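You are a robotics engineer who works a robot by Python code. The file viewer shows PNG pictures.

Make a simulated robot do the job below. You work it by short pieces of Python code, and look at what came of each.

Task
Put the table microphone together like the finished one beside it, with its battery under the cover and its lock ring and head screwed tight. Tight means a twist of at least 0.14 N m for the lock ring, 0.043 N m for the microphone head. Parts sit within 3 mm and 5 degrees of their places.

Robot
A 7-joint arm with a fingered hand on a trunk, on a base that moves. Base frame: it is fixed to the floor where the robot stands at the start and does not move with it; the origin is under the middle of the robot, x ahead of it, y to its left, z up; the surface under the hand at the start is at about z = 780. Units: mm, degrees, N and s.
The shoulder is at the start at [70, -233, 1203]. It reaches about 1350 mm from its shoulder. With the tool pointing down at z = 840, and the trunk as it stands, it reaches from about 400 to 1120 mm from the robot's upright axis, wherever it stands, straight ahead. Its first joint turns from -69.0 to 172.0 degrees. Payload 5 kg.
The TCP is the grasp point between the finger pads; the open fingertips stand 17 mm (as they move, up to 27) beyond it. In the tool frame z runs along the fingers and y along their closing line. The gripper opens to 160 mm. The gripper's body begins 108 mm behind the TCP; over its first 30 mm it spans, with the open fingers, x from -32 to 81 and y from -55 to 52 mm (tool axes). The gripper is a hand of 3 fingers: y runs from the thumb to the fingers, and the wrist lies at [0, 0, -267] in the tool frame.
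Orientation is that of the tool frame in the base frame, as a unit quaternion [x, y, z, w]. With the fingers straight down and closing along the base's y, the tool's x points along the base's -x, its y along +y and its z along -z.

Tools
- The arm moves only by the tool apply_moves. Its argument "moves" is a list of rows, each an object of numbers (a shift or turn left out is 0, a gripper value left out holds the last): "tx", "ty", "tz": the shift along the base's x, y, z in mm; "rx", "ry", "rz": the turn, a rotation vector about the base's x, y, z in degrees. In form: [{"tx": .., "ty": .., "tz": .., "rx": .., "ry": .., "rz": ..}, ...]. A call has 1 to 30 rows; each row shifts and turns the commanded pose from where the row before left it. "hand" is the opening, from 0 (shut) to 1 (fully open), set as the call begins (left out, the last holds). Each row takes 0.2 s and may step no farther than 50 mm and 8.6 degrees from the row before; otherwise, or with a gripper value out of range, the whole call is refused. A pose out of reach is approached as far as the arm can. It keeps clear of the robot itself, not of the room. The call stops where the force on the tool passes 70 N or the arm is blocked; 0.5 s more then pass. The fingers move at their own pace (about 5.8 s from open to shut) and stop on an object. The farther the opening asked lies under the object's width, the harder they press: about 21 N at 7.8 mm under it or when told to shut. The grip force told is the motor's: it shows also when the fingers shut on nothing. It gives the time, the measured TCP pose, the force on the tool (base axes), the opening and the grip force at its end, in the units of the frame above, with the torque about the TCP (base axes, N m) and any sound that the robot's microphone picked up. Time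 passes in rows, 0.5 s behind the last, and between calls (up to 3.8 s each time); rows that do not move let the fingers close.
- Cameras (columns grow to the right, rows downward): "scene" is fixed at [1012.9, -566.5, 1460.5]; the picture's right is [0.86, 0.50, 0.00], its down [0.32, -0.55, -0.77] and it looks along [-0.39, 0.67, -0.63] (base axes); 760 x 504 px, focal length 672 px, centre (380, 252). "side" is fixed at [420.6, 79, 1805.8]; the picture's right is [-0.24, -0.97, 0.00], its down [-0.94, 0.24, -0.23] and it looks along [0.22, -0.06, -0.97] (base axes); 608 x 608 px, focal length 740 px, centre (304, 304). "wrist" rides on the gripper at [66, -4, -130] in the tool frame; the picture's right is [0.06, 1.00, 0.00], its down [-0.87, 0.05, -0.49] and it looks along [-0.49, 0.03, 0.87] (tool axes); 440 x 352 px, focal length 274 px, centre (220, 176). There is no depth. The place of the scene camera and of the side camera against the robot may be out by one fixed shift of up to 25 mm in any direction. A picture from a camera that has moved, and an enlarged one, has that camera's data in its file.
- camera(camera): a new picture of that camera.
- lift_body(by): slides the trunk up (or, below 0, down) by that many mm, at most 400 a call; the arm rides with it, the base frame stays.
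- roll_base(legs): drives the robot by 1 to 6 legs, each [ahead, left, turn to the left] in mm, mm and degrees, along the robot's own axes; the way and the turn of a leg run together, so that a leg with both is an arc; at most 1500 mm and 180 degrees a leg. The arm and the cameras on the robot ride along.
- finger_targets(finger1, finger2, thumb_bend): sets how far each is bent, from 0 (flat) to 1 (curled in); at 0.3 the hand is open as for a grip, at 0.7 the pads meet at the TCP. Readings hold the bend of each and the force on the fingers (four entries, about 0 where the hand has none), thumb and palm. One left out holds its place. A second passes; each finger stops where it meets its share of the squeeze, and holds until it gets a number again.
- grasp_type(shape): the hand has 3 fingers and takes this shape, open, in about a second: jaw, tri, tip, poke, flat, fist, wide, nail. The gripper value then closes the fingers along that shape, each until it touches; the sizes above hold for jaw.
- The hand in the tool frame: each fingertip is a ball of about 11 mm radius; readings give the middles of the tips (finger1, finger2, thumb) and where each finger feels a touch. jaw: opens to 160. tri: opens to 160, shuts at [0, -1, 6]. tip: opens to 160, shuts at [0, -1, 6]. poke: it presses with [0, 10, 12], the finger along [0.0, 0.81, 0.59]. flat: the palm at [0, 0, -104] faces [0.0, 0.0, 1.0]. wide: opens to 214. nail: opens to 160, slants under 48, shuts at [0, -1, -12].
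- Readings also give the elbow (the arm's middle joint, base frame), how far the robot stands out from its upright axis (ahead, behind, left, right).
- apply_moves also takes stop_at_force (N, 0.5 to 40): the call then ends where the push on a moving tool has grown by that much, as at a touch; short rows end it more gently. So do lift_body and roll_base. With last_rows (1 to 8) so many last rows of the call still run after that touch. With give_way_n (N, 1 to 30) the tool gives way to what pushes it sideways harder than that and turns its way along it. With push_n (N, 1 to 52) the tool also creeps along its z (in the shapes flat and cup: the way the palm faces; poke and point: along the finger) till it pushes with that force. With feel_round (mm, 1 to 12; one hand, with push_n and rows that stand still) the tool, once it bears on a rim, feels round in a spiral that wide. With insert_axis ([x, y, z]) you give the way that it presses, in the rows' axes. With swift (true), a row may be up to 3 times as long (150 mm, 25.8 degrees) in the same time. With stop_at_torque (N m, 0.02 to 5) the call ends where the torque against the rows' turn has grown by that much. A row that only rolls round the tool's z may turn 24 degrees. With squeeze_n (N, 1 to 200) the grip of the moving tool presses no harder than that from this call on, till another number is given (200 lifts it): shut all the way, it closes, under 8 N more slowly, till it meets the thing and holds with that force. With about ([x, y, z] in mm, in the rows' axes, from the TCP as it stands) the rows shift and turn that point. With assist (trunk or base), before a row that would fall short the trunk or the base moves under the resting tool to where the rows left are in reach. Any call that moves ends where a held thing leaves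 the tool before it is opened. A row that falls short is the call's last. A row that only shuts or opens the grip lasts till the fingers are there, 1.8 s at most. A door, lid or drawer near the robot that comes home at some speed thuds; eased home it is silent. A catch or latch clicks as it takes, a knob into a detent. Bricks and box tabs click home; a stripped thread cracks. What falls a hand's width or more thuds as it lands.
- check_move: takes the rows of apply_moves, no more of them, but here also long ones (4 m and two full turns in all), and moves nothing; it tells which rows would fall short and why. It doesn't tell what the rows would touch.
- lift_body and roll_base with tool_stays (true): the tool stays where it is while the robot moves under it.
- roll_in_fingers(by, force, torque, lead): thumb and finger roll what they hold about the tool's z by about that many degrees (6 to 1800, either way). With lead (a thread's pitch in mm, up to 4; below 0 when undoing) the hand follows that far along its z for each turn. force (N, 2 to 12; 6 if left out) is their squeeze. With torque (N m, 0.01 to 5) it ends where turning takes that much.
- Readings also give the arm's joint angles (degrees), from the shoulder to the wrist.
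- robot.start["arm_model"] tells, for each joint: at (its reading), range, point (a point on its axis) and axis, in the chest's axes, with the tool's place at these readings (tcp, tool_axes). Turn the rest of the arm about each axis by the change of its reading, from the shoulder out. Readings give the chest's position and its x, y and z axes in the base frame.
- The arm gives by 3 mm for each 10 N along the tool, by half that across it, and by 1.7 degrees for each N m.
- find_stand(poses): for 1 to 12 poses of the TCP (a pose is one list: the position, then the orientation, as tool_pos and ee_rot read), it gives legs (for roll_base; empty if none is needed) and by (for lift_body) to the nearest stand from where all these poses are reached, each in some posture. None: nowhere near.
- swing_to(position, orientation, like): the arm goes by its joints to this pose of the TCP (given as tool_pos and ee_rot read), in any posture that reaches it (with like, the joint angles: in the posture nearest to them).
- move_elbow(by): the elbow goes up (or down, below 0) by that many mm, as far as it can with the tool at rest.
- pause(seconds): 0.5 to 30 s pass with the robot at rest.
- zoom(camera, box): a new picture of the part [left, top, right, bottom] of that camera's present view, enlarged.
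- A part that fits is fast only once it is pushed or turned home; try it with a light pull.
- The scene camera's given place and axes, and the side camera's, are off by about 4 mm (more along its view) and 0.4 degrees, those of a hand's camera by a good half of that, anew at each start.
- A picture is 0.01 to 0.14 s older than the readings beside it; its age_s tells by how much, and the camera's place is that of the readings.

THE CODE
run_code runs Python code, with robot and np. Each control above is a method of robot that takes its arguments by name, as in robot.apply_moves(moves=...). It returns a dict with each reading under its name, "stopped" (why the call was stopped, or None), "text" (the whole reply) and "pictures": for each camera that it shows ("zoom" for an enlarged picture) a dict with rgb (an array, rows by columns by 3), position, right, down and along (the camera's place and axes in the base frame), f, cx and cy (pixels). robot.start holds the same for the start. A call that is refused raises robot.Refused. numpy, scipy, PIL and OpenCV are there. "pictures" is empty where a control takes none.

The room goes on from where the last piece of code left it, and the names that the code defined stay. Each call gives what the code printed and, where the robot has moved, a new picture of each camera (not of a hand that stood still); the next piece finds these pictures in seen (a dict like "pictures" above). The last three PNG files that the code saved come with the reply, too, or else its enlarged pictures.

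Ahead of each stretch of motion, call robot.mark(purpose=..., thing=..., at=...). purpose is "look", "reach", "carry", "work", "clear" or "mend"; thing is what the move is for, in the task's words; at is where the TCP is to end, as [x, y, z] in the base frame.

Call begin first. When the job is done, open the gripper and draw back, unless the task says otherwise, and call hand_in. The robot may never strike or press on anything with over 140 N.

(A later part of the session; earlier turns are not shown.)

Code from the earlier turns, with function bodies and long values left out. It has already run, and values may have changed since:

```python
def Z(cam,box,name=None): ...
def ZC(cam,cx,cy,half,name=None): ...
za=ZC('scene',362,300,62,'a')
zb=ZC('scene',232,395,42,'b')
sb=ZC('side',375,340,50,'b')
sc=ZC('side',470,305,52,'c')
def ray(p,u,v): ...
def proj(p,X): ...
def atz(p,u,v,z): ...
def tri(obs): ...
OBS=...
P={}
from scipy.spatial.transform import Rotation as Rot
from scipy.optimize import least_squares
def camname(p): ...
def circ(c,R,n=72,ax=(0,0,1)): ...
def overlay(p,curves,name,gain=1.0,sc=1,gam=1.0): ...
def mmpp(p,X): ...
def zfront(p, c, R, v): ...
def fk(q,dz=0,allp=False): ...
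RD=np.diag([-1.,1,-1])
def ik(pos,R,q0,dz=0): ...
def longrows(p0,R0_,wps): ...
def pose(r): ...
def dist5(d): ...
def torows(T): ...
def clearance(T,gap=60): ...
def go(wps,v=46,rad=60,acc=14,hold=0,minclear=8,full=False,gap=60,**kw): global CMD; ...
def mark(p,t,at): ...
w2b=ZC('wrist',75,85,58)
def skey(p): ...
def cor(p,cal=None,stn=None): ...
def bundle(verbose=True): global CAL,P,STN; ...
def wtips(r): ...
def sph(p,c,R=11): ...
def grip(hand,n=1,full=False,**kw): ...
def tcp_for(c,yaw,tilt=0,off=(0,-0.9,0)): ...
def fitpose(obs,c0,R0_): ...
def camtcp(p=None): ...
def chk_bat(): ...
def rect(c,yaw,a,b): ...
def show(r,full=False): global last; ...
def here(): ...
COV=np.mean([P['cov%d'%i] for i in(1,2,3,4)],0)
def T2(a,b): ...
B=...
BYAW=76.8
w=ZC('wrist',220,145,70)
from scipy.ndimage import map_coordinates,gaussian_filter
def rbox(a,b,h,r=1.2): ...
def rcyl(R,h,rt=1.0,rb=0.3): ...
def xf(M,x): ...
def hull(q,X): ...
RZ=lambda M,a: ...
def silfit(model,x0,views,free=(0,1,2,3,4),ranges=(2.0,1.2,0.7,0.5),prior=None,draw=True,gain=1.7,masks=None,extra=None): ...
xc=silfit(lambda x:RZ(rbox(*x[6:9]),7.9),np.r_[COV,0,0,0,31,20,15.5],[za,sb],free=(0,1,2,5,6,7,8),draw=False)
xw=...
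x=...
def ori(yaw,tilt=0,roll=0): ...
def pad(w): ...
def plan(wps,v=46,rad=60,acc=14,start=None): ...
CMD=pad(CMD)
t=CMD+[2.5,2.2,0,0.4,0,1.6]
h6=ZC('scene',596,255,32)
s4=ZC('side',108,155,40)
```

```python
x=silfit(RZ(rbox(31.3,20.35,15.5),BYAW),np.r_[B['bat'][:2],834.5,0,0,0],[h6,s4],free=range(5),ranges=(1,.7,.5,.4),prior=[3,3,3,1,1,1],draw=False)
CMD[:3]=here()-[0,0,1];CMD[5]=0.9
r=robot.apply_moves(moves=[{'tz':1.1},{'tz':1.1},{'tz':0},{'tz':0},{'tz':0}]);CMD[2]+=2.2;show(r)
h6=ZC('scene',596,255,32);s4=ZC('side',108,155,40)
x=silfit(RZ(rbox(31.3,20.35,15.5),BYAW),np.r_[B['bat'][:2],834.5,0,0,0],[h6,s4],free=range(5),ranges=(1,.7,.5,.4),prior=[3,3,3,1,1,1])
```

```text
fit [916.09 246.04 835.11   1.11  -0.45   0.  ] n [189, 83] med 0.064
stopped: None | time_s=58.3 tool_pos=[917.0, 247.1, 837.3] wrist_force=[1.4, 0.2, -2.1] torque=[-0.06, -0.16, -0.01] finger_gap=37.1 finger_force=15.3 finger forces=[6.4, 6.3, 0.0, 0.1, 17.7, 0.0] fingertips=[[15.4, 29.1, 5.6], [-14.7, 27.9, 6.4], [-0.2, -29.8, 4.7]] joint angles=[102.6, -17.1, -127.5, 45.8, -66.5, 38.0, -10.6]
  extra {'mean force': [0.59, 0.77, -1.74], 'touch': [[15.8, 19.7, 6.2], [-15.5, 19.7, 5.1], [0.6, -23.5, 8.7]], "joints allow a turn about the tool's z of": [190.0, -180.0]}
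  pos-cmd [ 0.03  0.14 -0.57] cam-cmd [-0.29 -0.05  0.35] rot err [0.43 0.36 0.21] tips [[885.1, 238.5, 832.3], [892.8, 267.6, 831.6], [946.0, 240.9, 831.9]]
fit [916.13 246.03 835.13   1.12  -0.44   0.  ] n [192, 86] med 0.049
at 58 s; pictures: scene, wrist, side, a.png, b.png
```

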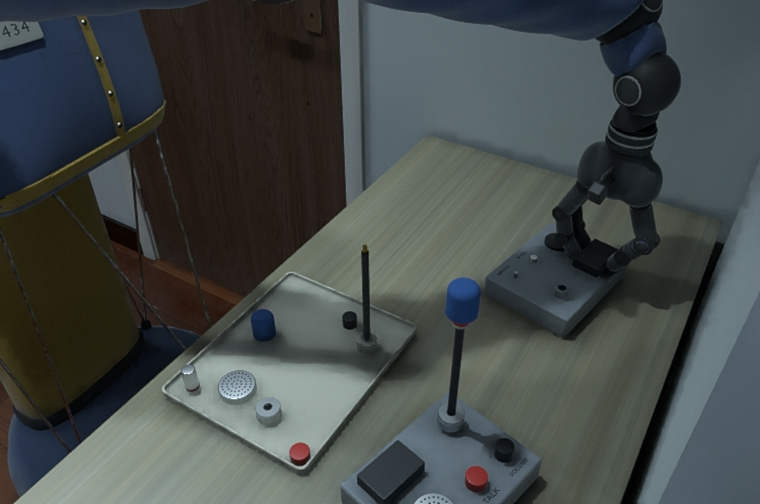

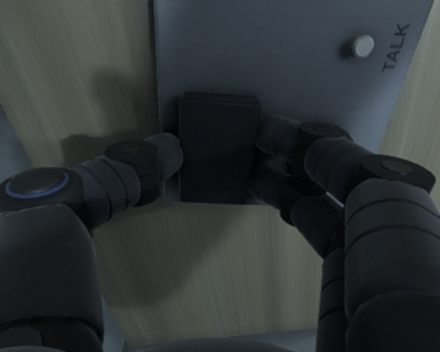

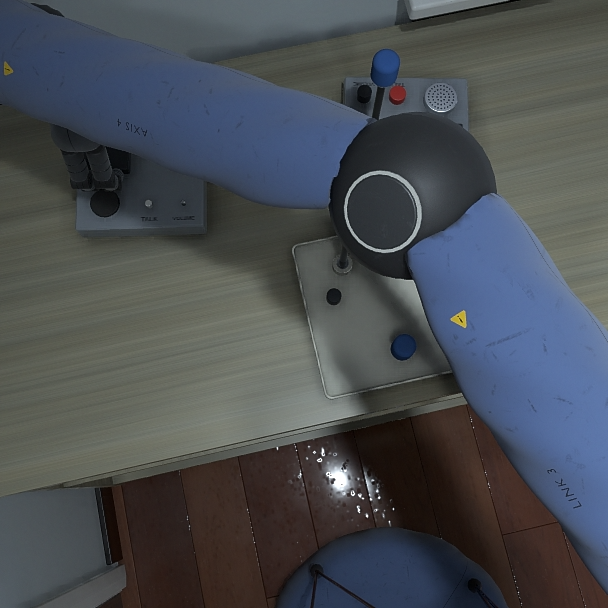

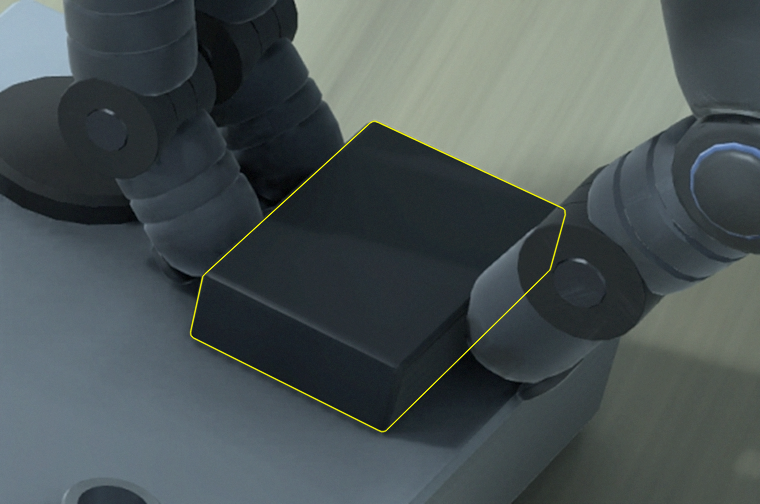

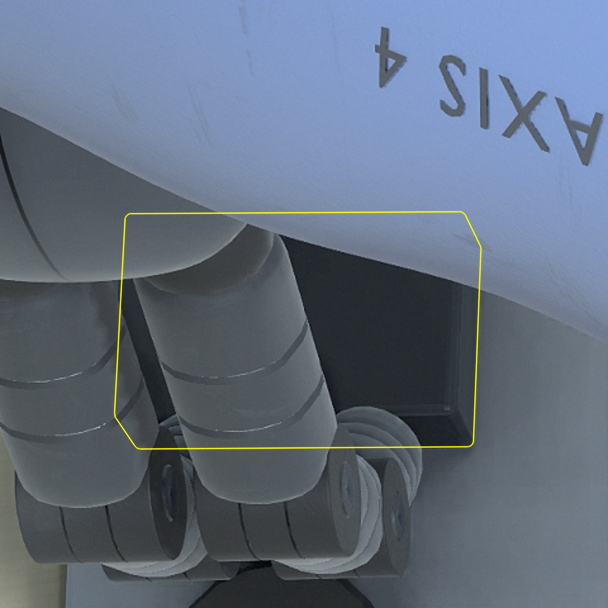

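```python
xg=silfit(lambda x:rcyl(x[6],x[7],x[8]),np.r_[P['grille'],0,0,0,23.4,11,2],[zb,sc,w2b],free=(0,1,6,7,8),ranges=(1,.7,.5,.4),draw=False)
mark('clear','cover',[917,247,915])
r=grip(47/160)
G=P['grille']
g=tcp_for([G[0],G[1],802],0,off=(0,1.0,0))
mark('reach','speaker grille',g)
r=go([[CMD[0],CMD[1],930,BYAW,0],[740,20,1040,30,0],[g[0],g[1],990,0,0],[g[0],g[1],822,0,0]],rad=[45,120,70],acc=14,hand=58/160)
w=ZC('wrist',220,150,70)
x=silfit(rcyl(*xg[6:9]),np.r_[G,0,0,0],[w],free=(0,1));print(x[:3]-G)
```

```text
fit [ 591.03 -184.55  795.31    0.      0.      0.     23.88   11.42    2.23] n [209, 190, 207] med 0.042
stopped: None | time_s=59.4 tool_pos=[917.3, 246.4, 838.4] wrist_force=[0.7, -0.2, -0.6] torque=[0.0, 0.0, -0.02] finger_gap=45.8 finger_force=0.2 finger forces=[0.0, 0.0, 0.0, 0.1, 0.1, 0.1] fingertips=[[15.5, 33.6, 6.1], [-14.5, 34.6, 6.6], [0.2, -35.1, 5.5]] joint angles=[102.6, -17.2, -127.7, 45.5, -66.6, 38.5, -10.9]
  extra {'mean force': [0.53, 0.61, -0.78], "joints allow a turn about the tool's z of": [190.0, -180.0]}
  pos-cmd [ 0.33 -0.56  0.53] cam-cmd [ 0.28 -0.07 -0.15] rot err [0.47 0.68 0.21] tips [[881.0, 238.7, 833.2], [886.5, 268.2, 832.9], [951.3, 238.6, 831.9]]
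rows 21 clear {'stem': 26.0, 'finstem': 102.4, 'finhead': 90.1}
stopped: None | time_s=64.6 tool_pos=[590.6, -184.5, 821.5] wrist_force=[0.5, 0.0, 1.1] torque=[-0.01, 0.01, 0.01] finger_gap=57.6 finger_force=0.0 finger forces=[0.0, 0.0, 0.0, 0.0, 0.0, 0.0] fingertips=[[15.0, 38.8, 5.9], [-14.8, 39.5, 5.4], [0.1, -41.5, 4.3]] joint angles=[111.0, 39.9, -120.4, 128.1, -66.9, 2.3, 84.6]
  extra {"joints allow a turn about the tool's z of": [90.0, -260.0]}
  pos-cmd [-0.37  1.07 -0.5 ] cam-cmd [ 0.35  0.84 -0.18] rot err [ 0.69 -0.23  0.  ] tips [[575.6, -145.6, 816.0], [605.4, -144.9, 816.6], [590.5, -225.9, 816.7]]
fit [ 589.75 -185.03  795.31    0.      0.      0.  ] n [179] med 0.158
[-1.22 -0.45  0.  ]
at 65 s; pictures: scene, wrist, side, a.png
```

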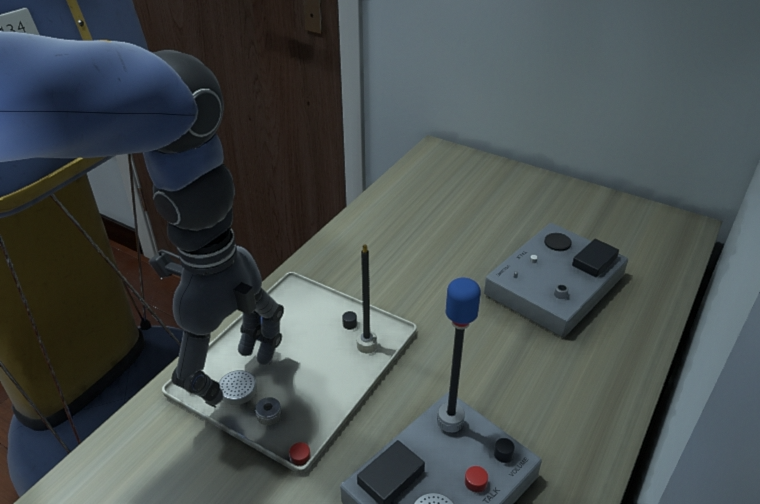

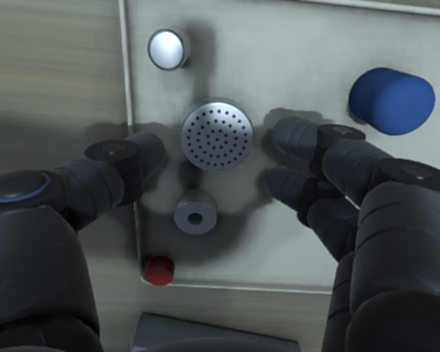

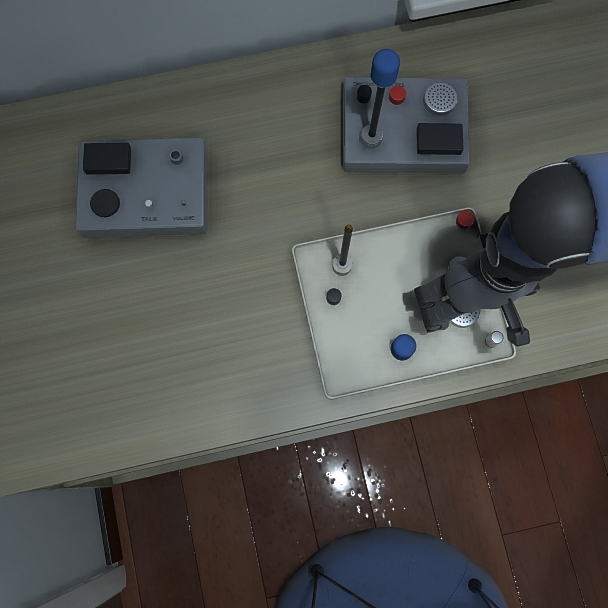

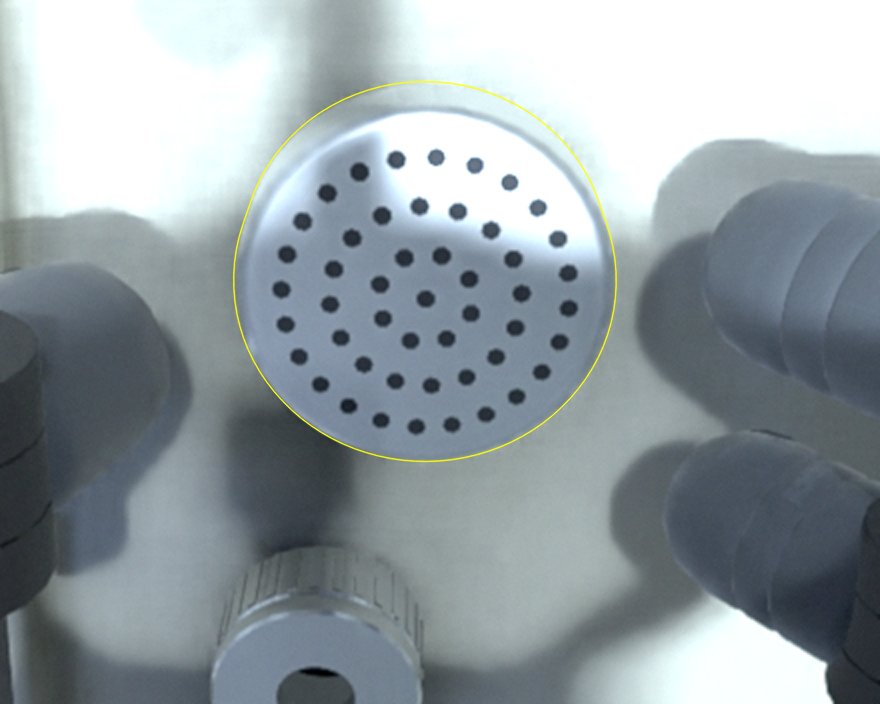

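```python
def sync(w=1.0,rot=True):
    CMD[:3]+=w*(here()-CMD[:3])
    if rot:
        R=pose(last)[1]@RD.T;a=Rot.from_matrix(R).as_euler('ZXY',degrees=True)
        yaw=CMD[3]+(a[0]-CMD[3]+180)%360-180
        CMD[3:]+=w*(np.array([yaw,-a[2],a[1]])-CMD[3:])
print(atz(cor(w),213,149.3,G[2])-G)
OBS['grille'].append((w,213,149.3))
sync();print(CMD)
g=tcp_for([G[0],G[1],799.5],0,off=(0,0.5,0))
r=go([g],v=4,acc=1.5,stop_at_force=2.5)
sync()
r=grip(0,squeeze_n=14)
w=ZC('wrist',220,150,70);overlay(w,[],'a',1.2,sc=2)
h=ZC('scene',238,385,32);overlay(h,[circ(G,1)],'b',1.2)
```

```text
[-1.26 -0.37  0.  ]
[ 590.96 -184.62  821.66    0.      0.23    0.69]
rows 8 clear {'stem': 105.7, 'finstem': 209.2, 'finhead': 197.0}
stopped: stopped in row 8: the force on the tool changed by as much as was asked; the commanded pose now lies on the row's line, as far along as the tool got | time_s=66.7 tool_pos=[590.5, -184.4, 802.7] wrist_force=[0.3, -0.4, 1.0] torque=[0.05, 0.01, 0.01] finger_gap=57.5 finger_force=0.0 finger forces=[0.5, 1.0, 0.1, 0.1, 0.0, 0.0] fingertips=[[15.0, 38.8, 5.9], [-14.8, 39.5, 5.4], [0.1, -41.5, 4.3]] joint angles=[109.1, 39.4, -120.9, 127.5, -66.6, 0.6, 84.2]
  extra {'touch': [[15.4, 39.0, 19.2], [-15.1, 39.1, 19.0], None], "joints allow a turn about the tool's z of": [90.0, -260.0]}
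  pos-cmd [-0.47  0.67  3.2 ] cam-cmd [-1.27  0.13  3.31] rot err [0.11 0.   0.  ] tips [[575.5, -145.6, 796.9], [605.3, -144.9, 797.4], [590.4, -225.9, 798.3]]
stopped: None | time_s=68.3 tool_pos=[590.6, -184.6, 802.8] wrist_force=[-0.2, -0.8, 0.5] torque=[-0.06, 0.01, 0.02] finger_gap=38.2 finger_force=5.3 finger forces=[2.4, 2.0, 0.0, 0.0, 4.7, 0.0] fingertips=[[14.4, 30.9, 6.2], [-15.4, 29.6, 6.0], [0.2, -30.5, 4.6]] joint angles=[109.2, 39.3, -120.9, 127.5, -66.7, 0.6, 84.3]
  extra {'mean force': [-0.12, 0.04, 1.68], 'touch': [[13.1, 22.3, 9.6], [-11.0, 22.1, 10.0], [-1.4, -22.4, 10.3]], "joints allow a turn about the tool's z of": [90.0, -260.0]}
  pos-cmd [0.5  0.07 0.05] cam-cmd [0.4  0.47 0.35] rot err [-0.11  0.    0.  ] tips [[576.2, -153.7, 796.6], [606.0, -155.0, 796.8], [590.4, -215.1, 798.2]]
at 68 s; pictures: scene, wrist, side, a.png, b.png
```

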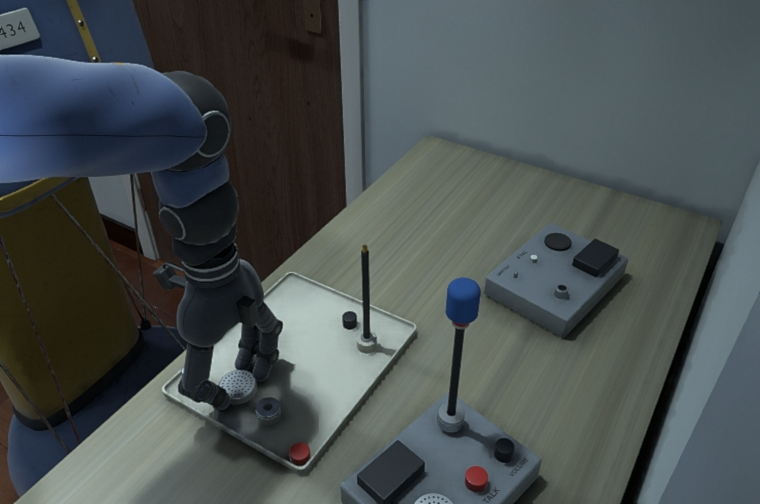

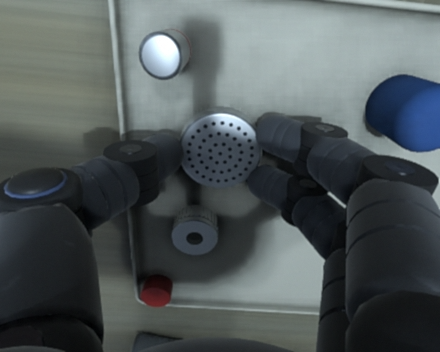

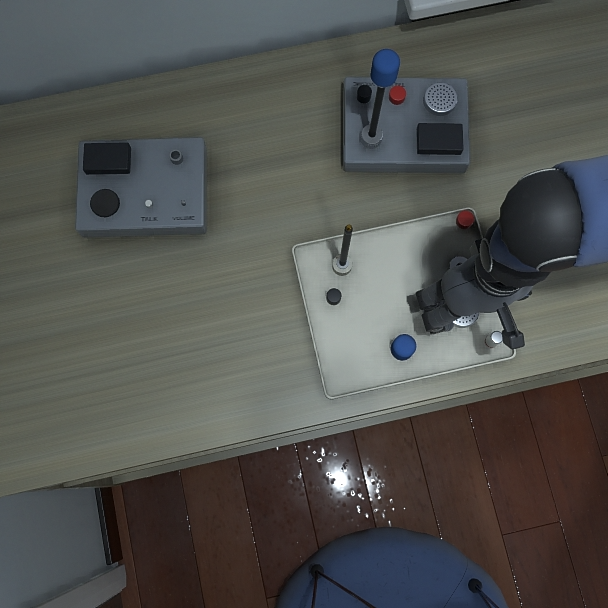

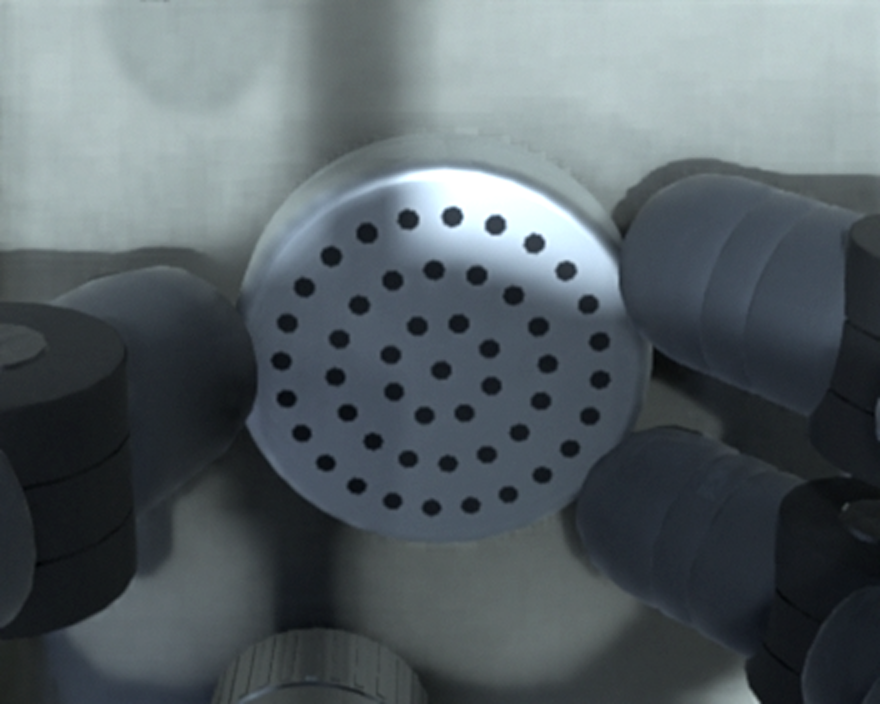

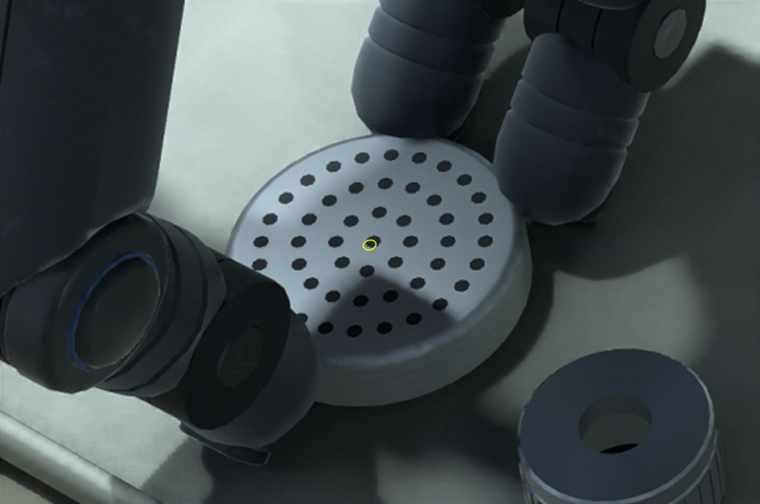

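```python
mark('carry','speaker grille',[B['spk'][0],B['spk'][1],838])
r=go([CMD+[0,0,12,0,0,0]],v=4,acc=2)
w=ZC('wrist',220,150,70);overlay(w,[],'a',1.2,sc=2)
h=ZC('scene',238,380,32);overlay(h,[circ(G+[0,0,12],1)],'b',1.2)
```

```text
rows 5 clear {'stem': 106.1, 'finstem': 210.3, 'finhead': 197.9}
stopped: stopped in row 5: the held thing left the tool; the commanded pose is now the measured one | time_s=69.5 tool_pos=[590.5, -185.7, 814.2] wrist_force=[-1.0, 0.4, 0.4] torque=[-0.01, -0.03, 0.0] finger_gap=24.2 finger_force=0.1 finger forces=[0.0, 0.0, 0.0, 0.0, 0.0, 0.0] fingertips=[[15.3, 23.3, 7.3], [-14.5, 23.4, 6.8], [0.7, -24.5, 5.2]] joint angles=[110.0, 39.6, -120.3, 127.7, -67.3, 1.6, 84.4]
  extra {"joints allow a turn about the tool's z of": [90.0, -260.0]}
  pos-cmd [ 0.4  -1.03 -0.55] cam-cmd [ 2.5  -1.03 -0.55] rot err [-0.11  0.    0.  ] tips [[575.2, -162.4, 806.9], [605.0, -162.3, 807.4], [589.8, -210.2, 809.0]]
at 70 s; pictures: scene, wrist, side, a.png, b.png
```

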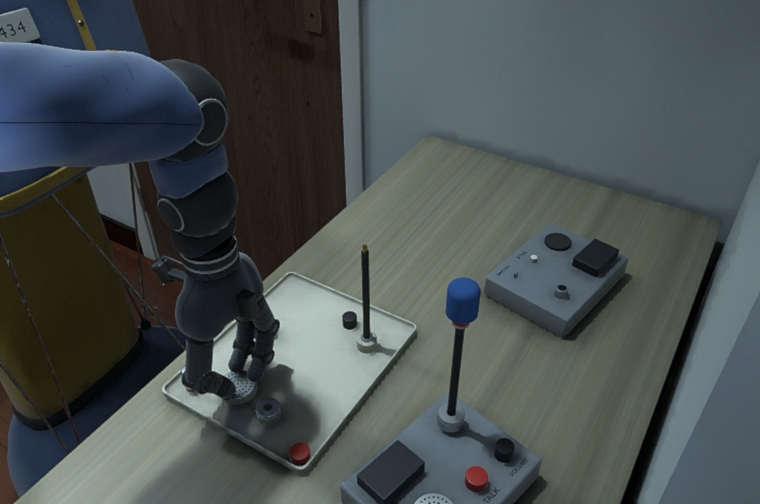

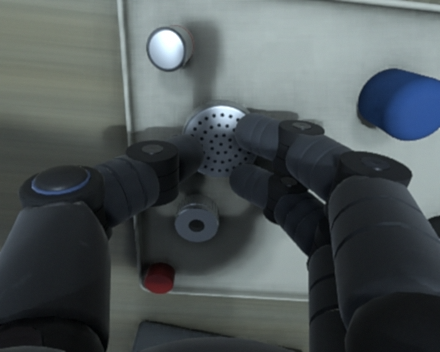

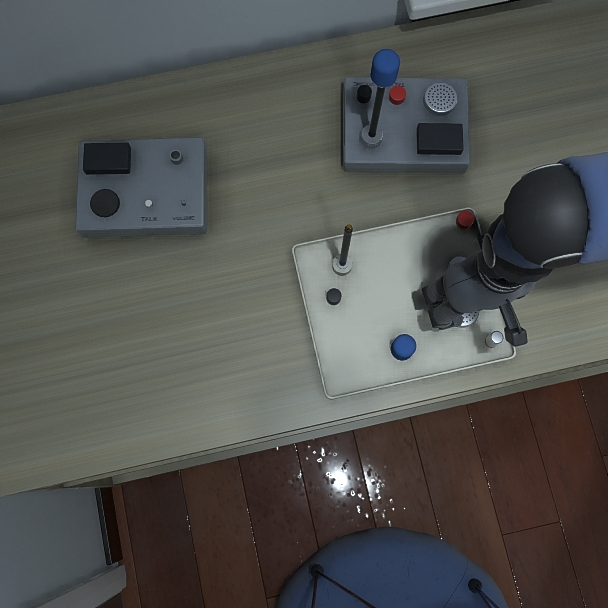

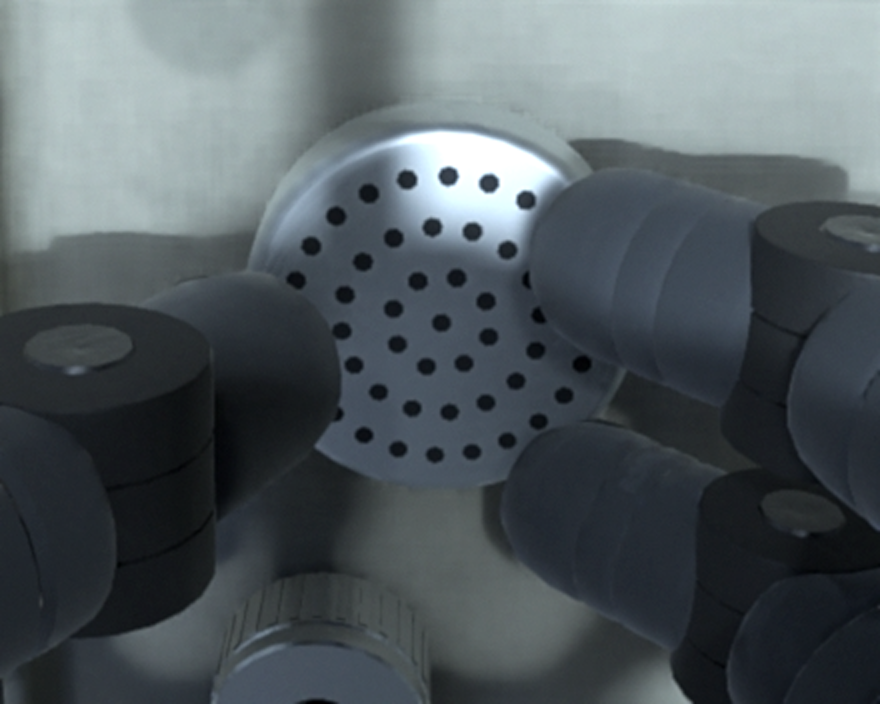

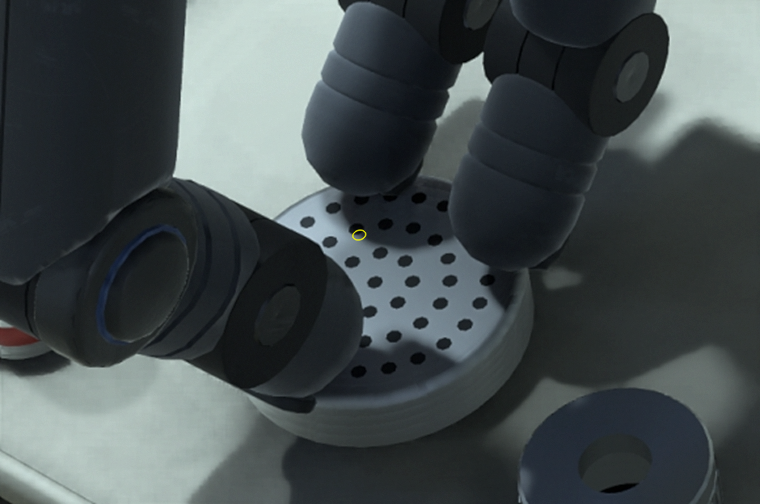

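```python
sync()
mark('mend','speaker grille',[G[0],G[1],800])
r=go([[G[0],G[1],858,0,0]],v=20,acc=10)
r=robot.grasp_type(shape='nail');show(r,True)
```

```text
rows 4 clear {'stem': 105.4, 'finstem': 209.7, 'finhead': 196.3}
stopped: None | time_s=71.2 tool_pos=[589.4, -184.9, 859.2] wrist_force=[0.5, -0.2, 0.3] torque=[-0.02, 0.01, 0.02] finger_gap=0.3 finger_force=11.7 finger forces=[0.1, 0.1, 0.0, 0.0, 0.0, 0.0] fingertips=[[15.1, 4.0, 6.4], [-14.8, 5.0, 5.8], [1.2, -7.1, 4.2]] joint angles=[113.8, 40.2, -118.5, 128.9, -69.1, 6.0, 85.3]
  extra {"joints allow a turn about the tool's z of": [80.0, -260.0]}
  pos-cmd [-1.57 -0.33  1.2 ] cam-cmd [ 0.23 -0.93  0.5 ] rot err [0. 0. 0.] tips [[574.3, -180.9, 852.8], [604.2, -179.9, 853.4], [588.2, -192.0, 855.0]]
stopped: None | time_s=72.1 tool_pos=[589.3, -185.0, 859.1] wrist_force=[0.1, -0.5, 0.6] torque=[-0.02, 0.01, -0.01] finger_gap=159.6 finger_force=0.1 finger forces=[0.0, 0.1, 0.0, 0.0, 0.0, 0.0] fingertips=[[14.8, 82.0, 10.3], [-15.0, 82.5, 9.7], [-0.6, -86.2, 8.0]] joint angles=[113.7, 40.2, -118.5, 128.9, -69.2, 6.0, 85.3]
time_s: 72.1
tool_pos: [589.3, -185.0, 859.1]
ee_rot: [0.0, 1.0, 0.0, 0.0]
wrist_force: [0.1, -0.5, 0.6]
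torque: [-0.02, 0.01, -0.01]
finger_gap: 159.6
finger_force: 0.1
shape: nail
bend: [0.34, 0.34, 0.32]
finger forces: [0.0, 0.1, 0.0, 0.0, 0.0, 0.0]
fingertips: [[14.8, 82.0, 10.3], [-15.0, 82.5, 9.7], [-0.6, -86.2, 8.0]]
joint angles: [113.7, 40.2, -118.5, 128.9, -69.2, 6.0, 85.3]
elbow: [487.9, -570.3, 1368.6]
trunk travel left (down, up): [-594.0, 346.0]
robot x, y, heading: [0.1, -0.9, -0.2]
stands out: [639.0, 280.0, 280.0, 670.0]
chest position: [5.3, -3.8, 1203.7]
chest axes: [[1.0, 0.0, -0.0041], [0.0, 1.0, 0.0039], [0.0041, -0.0039, 1.0]]
  pos-cmd [-1.67 -0.43  1.1 ] cam-cmd [ 0.23 -0.93  0.4 ] rot err [0. 0. 0.] tips [[574.5, -103.0, 848.8], [604.3, -102.5, 849.4], [589.9, -271.2, 851.1]]
at 72 s; pictures: scene, wrist, side
```

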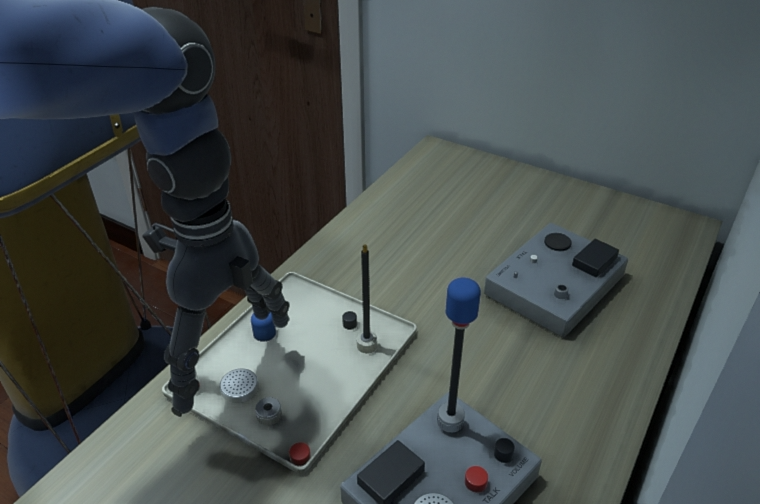

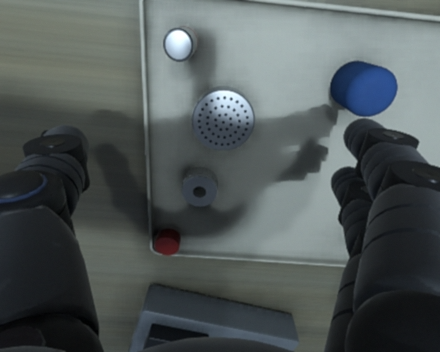

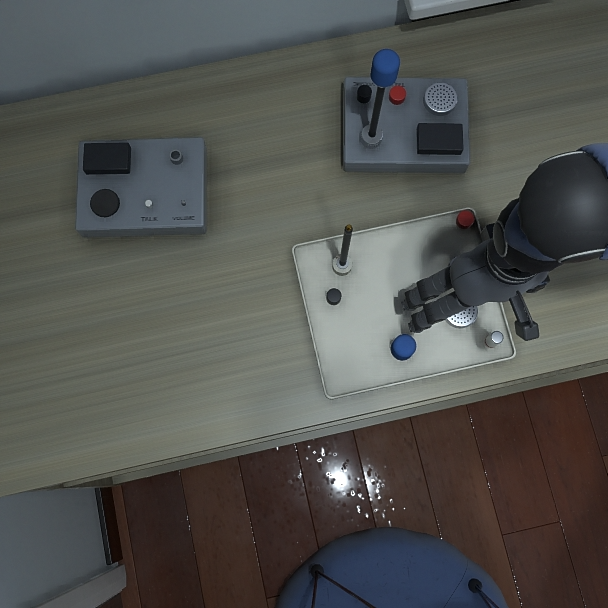

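```python
h=ZC('scene',238,385,32);s=ZC('side',462,310,30)
x=silfit(rcyl(*xg[6:9]),np.r_[G+[0,1,0],0,0,0],[h,s],free=(0,1),draw=False);G=x[:3].copy()
r=go([[G[0],G[1],828,0,0]],v=1.7,acc=1,hand=52/160)
w=ZC('wrist',220,170,90);overlay(w,[],'a',1.4,sc=2)
h=ZC('scene',235,360,45);overlay(h,[],'b',1.5)
```

```text
fit [ 591.09 -180.95  795.31    0.      0.      0.  ] n [207, 85] med 0.045
rows 20 clear {'stem': 102.6, 'finstem': 212.1, 'finhead': 196.7}
stopped: None | time_s=78.4 tool_pos=[591.2, -180.1, 827.7] wrist_force=[0.0, -0.6, 0.7] torque=[0.0, 0.02, 0.01] finger_gap=51.4 finger_force=0.0 finger forces=[0.0, 0.0, 0.0, 0.0, 0.0, 0.1] fingertips=[[14.4, 36.0, -8.5], [-15.3, 37.9, -8.2], [-0.2, -37.7, -9.5]] joint angles=[110.7, 39.4, -119.1, 128.0, -68.2, 2.9, 85.2]
  extra {"joints allow a turn about the tool's z of": [90.0, -260.0]}
  pos-cmd [ 0.11  0.85 -0.3 ] cam-cmd [ 0.41  0.85 -0.6 ] rot err [0. 0. 0.] tips [[576.8, -144.1, 836.2], [606.5, -142.2, 835.9], [591.4, -217.8, 837.2]]
at 78 s; pictures: scene, wrist, side, a.png, b.png
```

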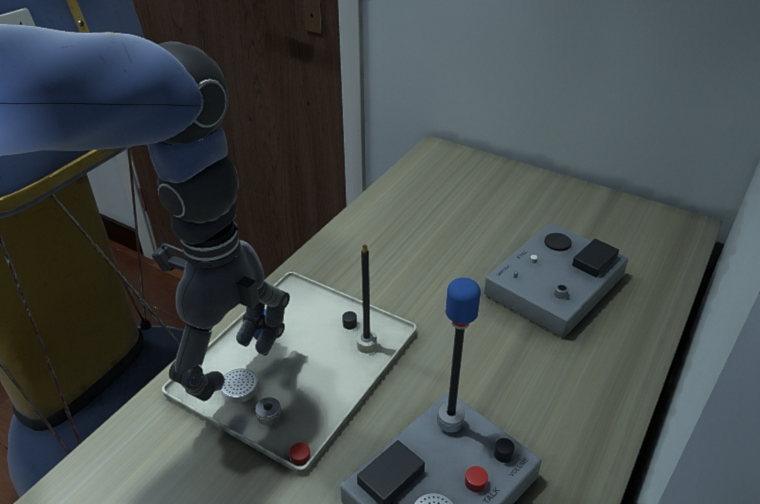

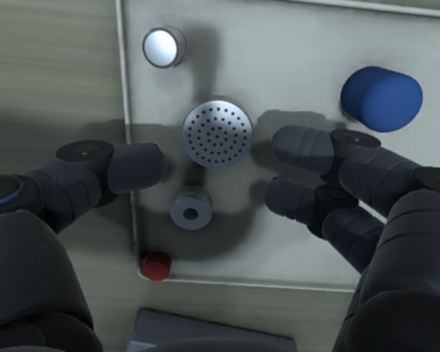

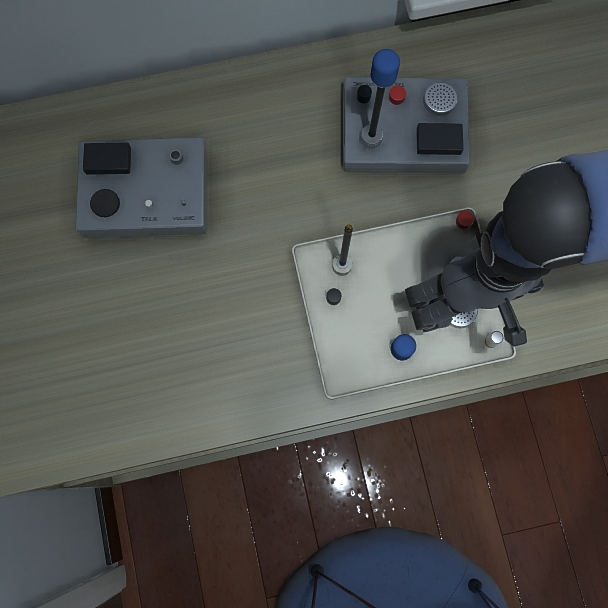

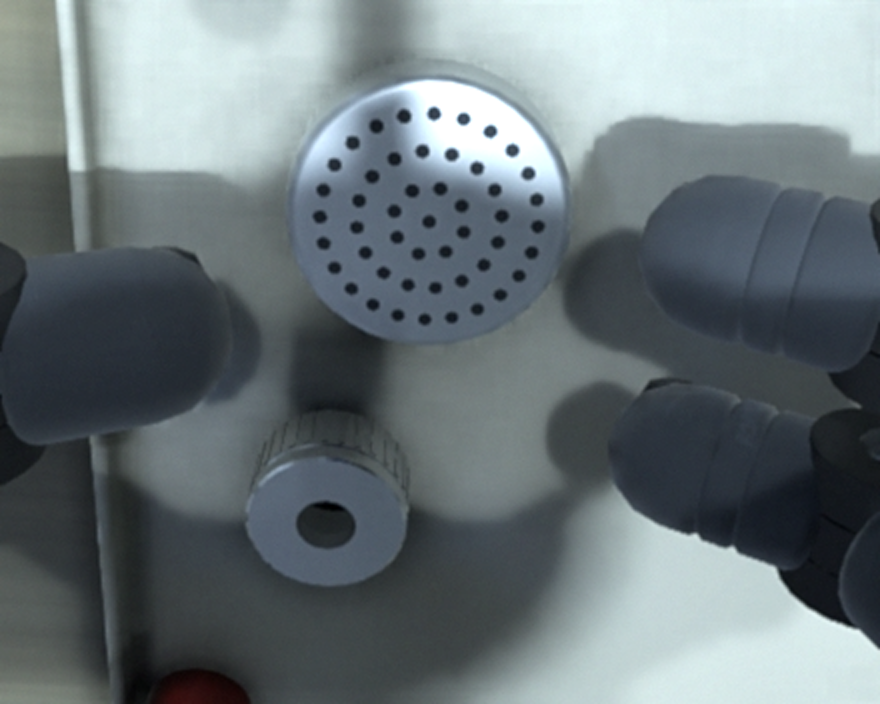

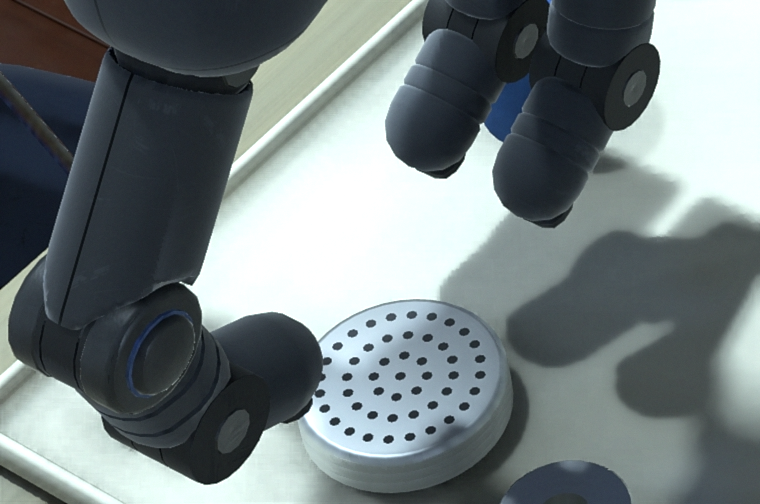

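```python
tp=wtips(last)
h=ZC('scene',262,337,22);overlay(h,[sph(h,t,10) for t in tp],'a',2.0,gam=0.8)
h_=ZC('scene',205,383,22);overlay(h_,[sph(h_,t,11) for t in tp],'b',2.0,gam=0.8)
w=ZC('wrist',220,175,55);overlay(w,[sph(w,t,10) for t in tp],'c',1.6,sc=2)
def atx(p,u,v,x):
    o,d=ray(cor(p),u,v);return o+d*(x-o[0])/d[0]
```

```text
at 78 s; pictures: a.png, b.png, c.png
```

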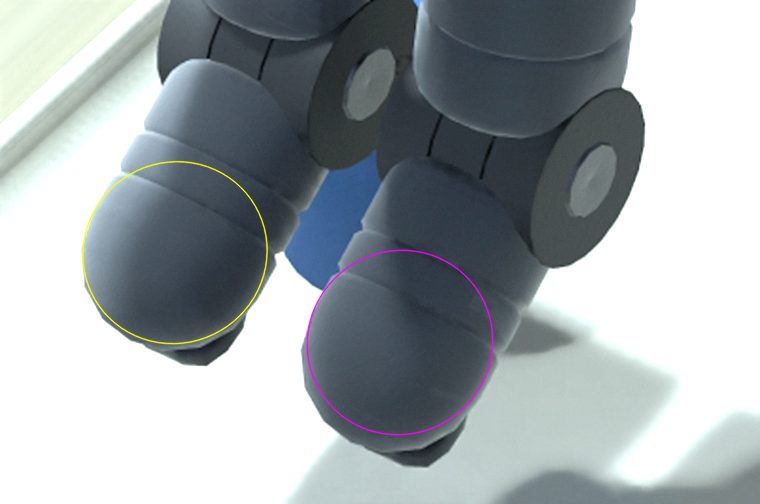

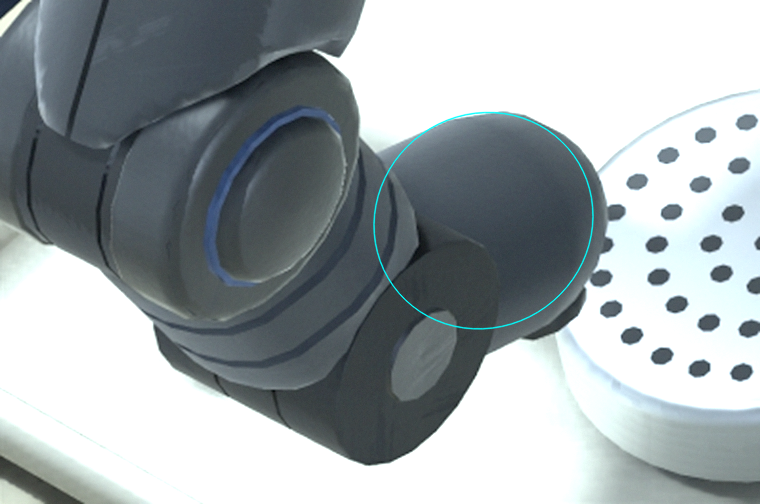

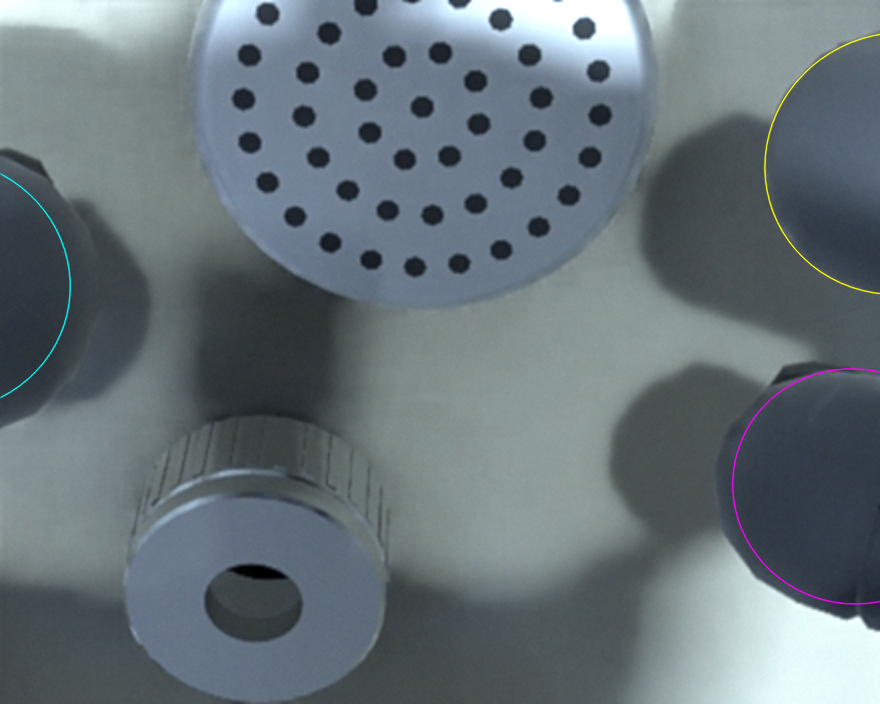

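```python
c2=atx(h,398,352,tp[1][0]);print('ball2',c2-tp[1])
print('nail front right',atx(h,425,467,tp[1][0]+6)-c2,'nail side',atx(h,462,432,tp[1][0]+7.5)-c2,'joint',atx(h,591,179,tp[1][0]+12.5)-c2)
ct=atx(h_,491,224,tp[2][0]);print('thumb',ct-tp[2])
print('nail',atx(h_,585,300,tp[2][0]+7)-ct,atx(h_,545,338,tp[2][0]+8.5)-ct,'joint',atx(h_,421,355,tp[2][0]+14)-ct)
```

```text
ball2 [ 0.   -0.56 -1.06]
nail front right [  6.    -4.86 -10.58] nail side [ 7.5   0.11 -8.84] joint [12.5  20.73 14.94]
thumb [ 0.    0.77 -1.42]
nail [  7.     3.87 -11.96] [ 8.5  -3.6  -9.28] joint [ 14.   -23.67  12.75]
at 78 s; pictures: none, as the robot has not moved
```

```python
sync(0.7)
g=tcp_for([G[0],G[1],790.5],0,off=(0,1.2,0))
mark('mend','speaker grille',[g[0],g[1],787])
r=go([g],v=10,acc=4)
r=robot.apply_moves(moves=[{'tx':0}]*4,push_n=3);show(r)
r=grip(0,n=8,squeeze_n=6,push_n=3)
w=ZC('wrist',220,170,70);overlay(w,[],'a',1.2,sc=2)
h=ZC('scene',238,385,32);overlay(h,[circ(G,1)],'b',1.4)
```

```text
rows 6 clear {'stem': 102.0, 'finstem': 208.8, 'finhead': 196.5}
stopped: None | time_s=79.9 tool_pos=[591.3, -182.3, 790.4] wrist_force=[-0.1, 0.3, 0.2] torque=[0.01, -0.02, -0.05] finger_gap=51.4 finger_force=0.1 finger forces=[0.0, 0.1, 0.1, 0.0, 0.0, 0.1] fingertips=[[14.4, 36.0, -8.5], [-15.3, 37.9, -8.2], [-0.2, -37.7, -9.5]] joint angles=[107.7, 39.1, -120.8, 126.9, -66.6, -0.6, 84.1]
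  extra {"joints allow a turn about the tool's z of": [90.0, -260.0]}
  pos-cmd [ 0.21 -0.15 -0.1 ] cam-cmd [ 0.81  0.25 -1.4 ] rot err [0. 0. 0.] tips [[576.9, -146.3, 798.9], [606.6, -144.4, 798.6], [591.5, -220.0, 799.9]]
stopped: None | time_s=81.0 tool_pos=[591.1, -183.9, 787.3] wrist_force=[0.0, 0.2, -0.1] torque=[-0.03, 0.02, 0.01] finger_gap=51.4 finger_force=0.0 finger forces=[0.0, 0.0, 0.0, 0.0, 0.1, 0.0] fingertips=[[14.4, 36.0, -8.5], [-15.3, 37.9, -8.2], [-0.2, -37.7, -9.5]] joint angles=[107.4, 39.0, -120.8, 126.9, -66.5, -0.9, 84.1]
  extra {'mean force': [0.09, 0.03, 0.25], "joints allow a turn about the tool's z of": [90.0, -260.0]}
  pos-cmd [ 0.01 -1.75 -3.2 ] cam-cmd [ 0.01 -1.25 -3.4 ] rot err [0. 0. 0.] tips [[576.7, -147.9, 795.8], [606.4, -146.0, 795.5], [591.3, -221.6, 796.8]]
stopped: None | time_s=84.1 tool_pos=[591.8, -182.9, 785.8] wrist_force=[-1.4, -0.5, 1.6] torque=[0.02, -0.01, -0.01] finger_gap=35.1 finger_force=5.1 finger forces=[2.7, 2.5, 0.0, 0.0, 5.2, 0.0] fingertips=[[15.2, 26.7, -12.1], [-15.8, 26.0, -11.6], [0.0, -33.0, -12.8]] joint angles=[107.2, 39.0, -120.8, 126.8, -66.5, -1.0, 84.0]
  extra {'mean force': [-0.52, -0.19, 3.36], 'touch': [[12.3, 19.6, -7.3], [-11.5, 18.8, -7.3], [0.0, -24.3, -6.4]], "joints allow a turn about the tool's z of": [90.0, -260.0]}
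  pos-cmd [ 0.71 -0.75 -4.7 ] cam-cmd [-0.59 -0.65 -4.5 ] rot err [0. 0. 0.] tips [[576.6, -156.2, 797.9], [607.6, -156.9, 797.4], [591.8, -215.9, 798.6]]
at 84 s; pictures: scene, wrist, side, a.png, b.png
```

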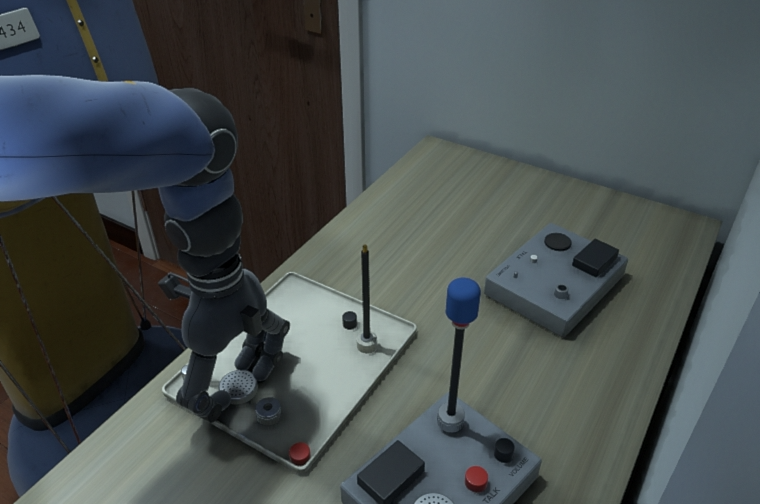

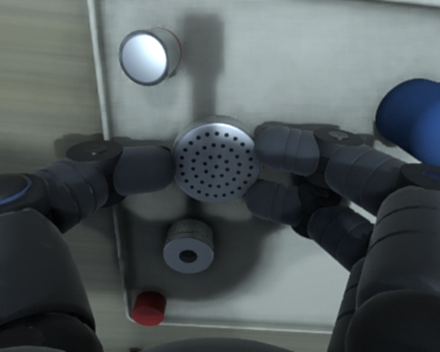

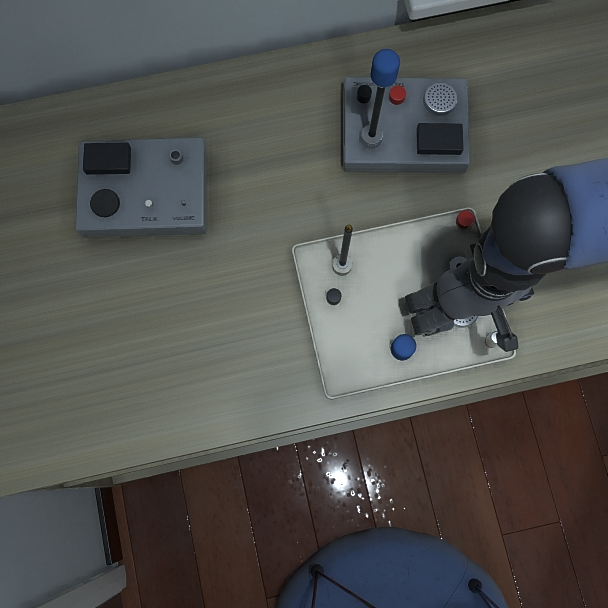

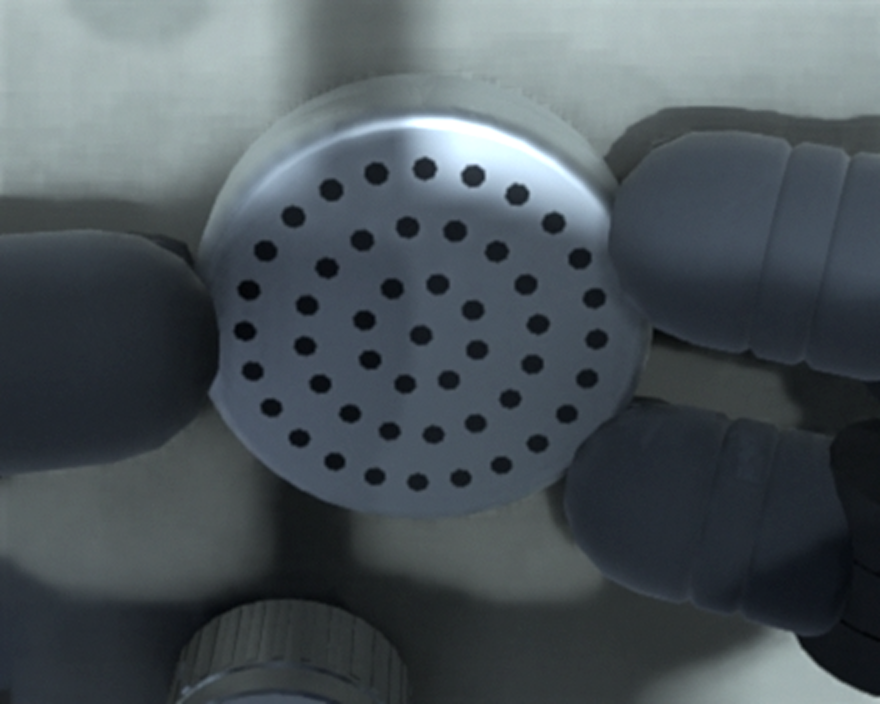

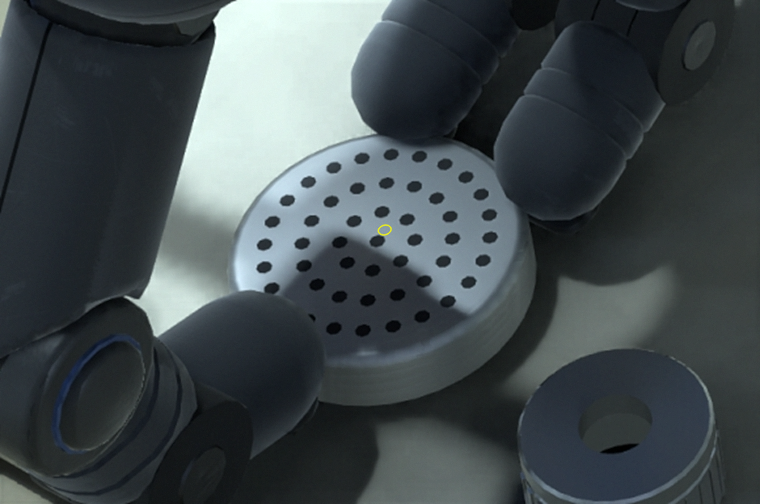

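```python
r=grip(42/160,n=12,push_n=6)
w=ZC('wrist',220,170,70);overlay(w,[],'a',1.2,sc=2)
h=ZC('scene',238,385,32);overlay(h,[circ(G,1)],'b',1.4)
```

```text
stopped: None | time_s=87.0 tool_pos=[591.2, -182.7, 783.9] wrist_force=[0.4, -0.4, 6.2] torque=[-0.36, 0.01, 0.0] finger_gap=41.1 finger_force=0.0 finger forces=[0.1, 0.0, 0.1, 0.1, 6.5, 0.0] fingertips=[[14.6, 31.1, -11.7], [-14.7, 31.6, -12.3], [0.0, -33.0, -12.8]] joint angles=[107.1, 38.6, -120.9, 126.7, -66.8, -1.3, 84.3]
  extra {'mean force': [0.23, -0.01, 4.38], 'touch': [None, None, [0.0, -52.2, -6.4]], "joints allow a turn about the tool's z of": [90.0, -260.0]}
  pos-cmd [ 0.11 -0.55 -6.6 ] cam-cmd [ 0.27 -0.86 -7.5 ] rot err [-0.46 -0.11  0.11] tips [[576.5, -151.5, 795.3], [605.8, -151.0, 796.0], [591.2, -215.6, 797.0]]
at 87 s; pictures: scene, wrist, side, a.png, b.png
```

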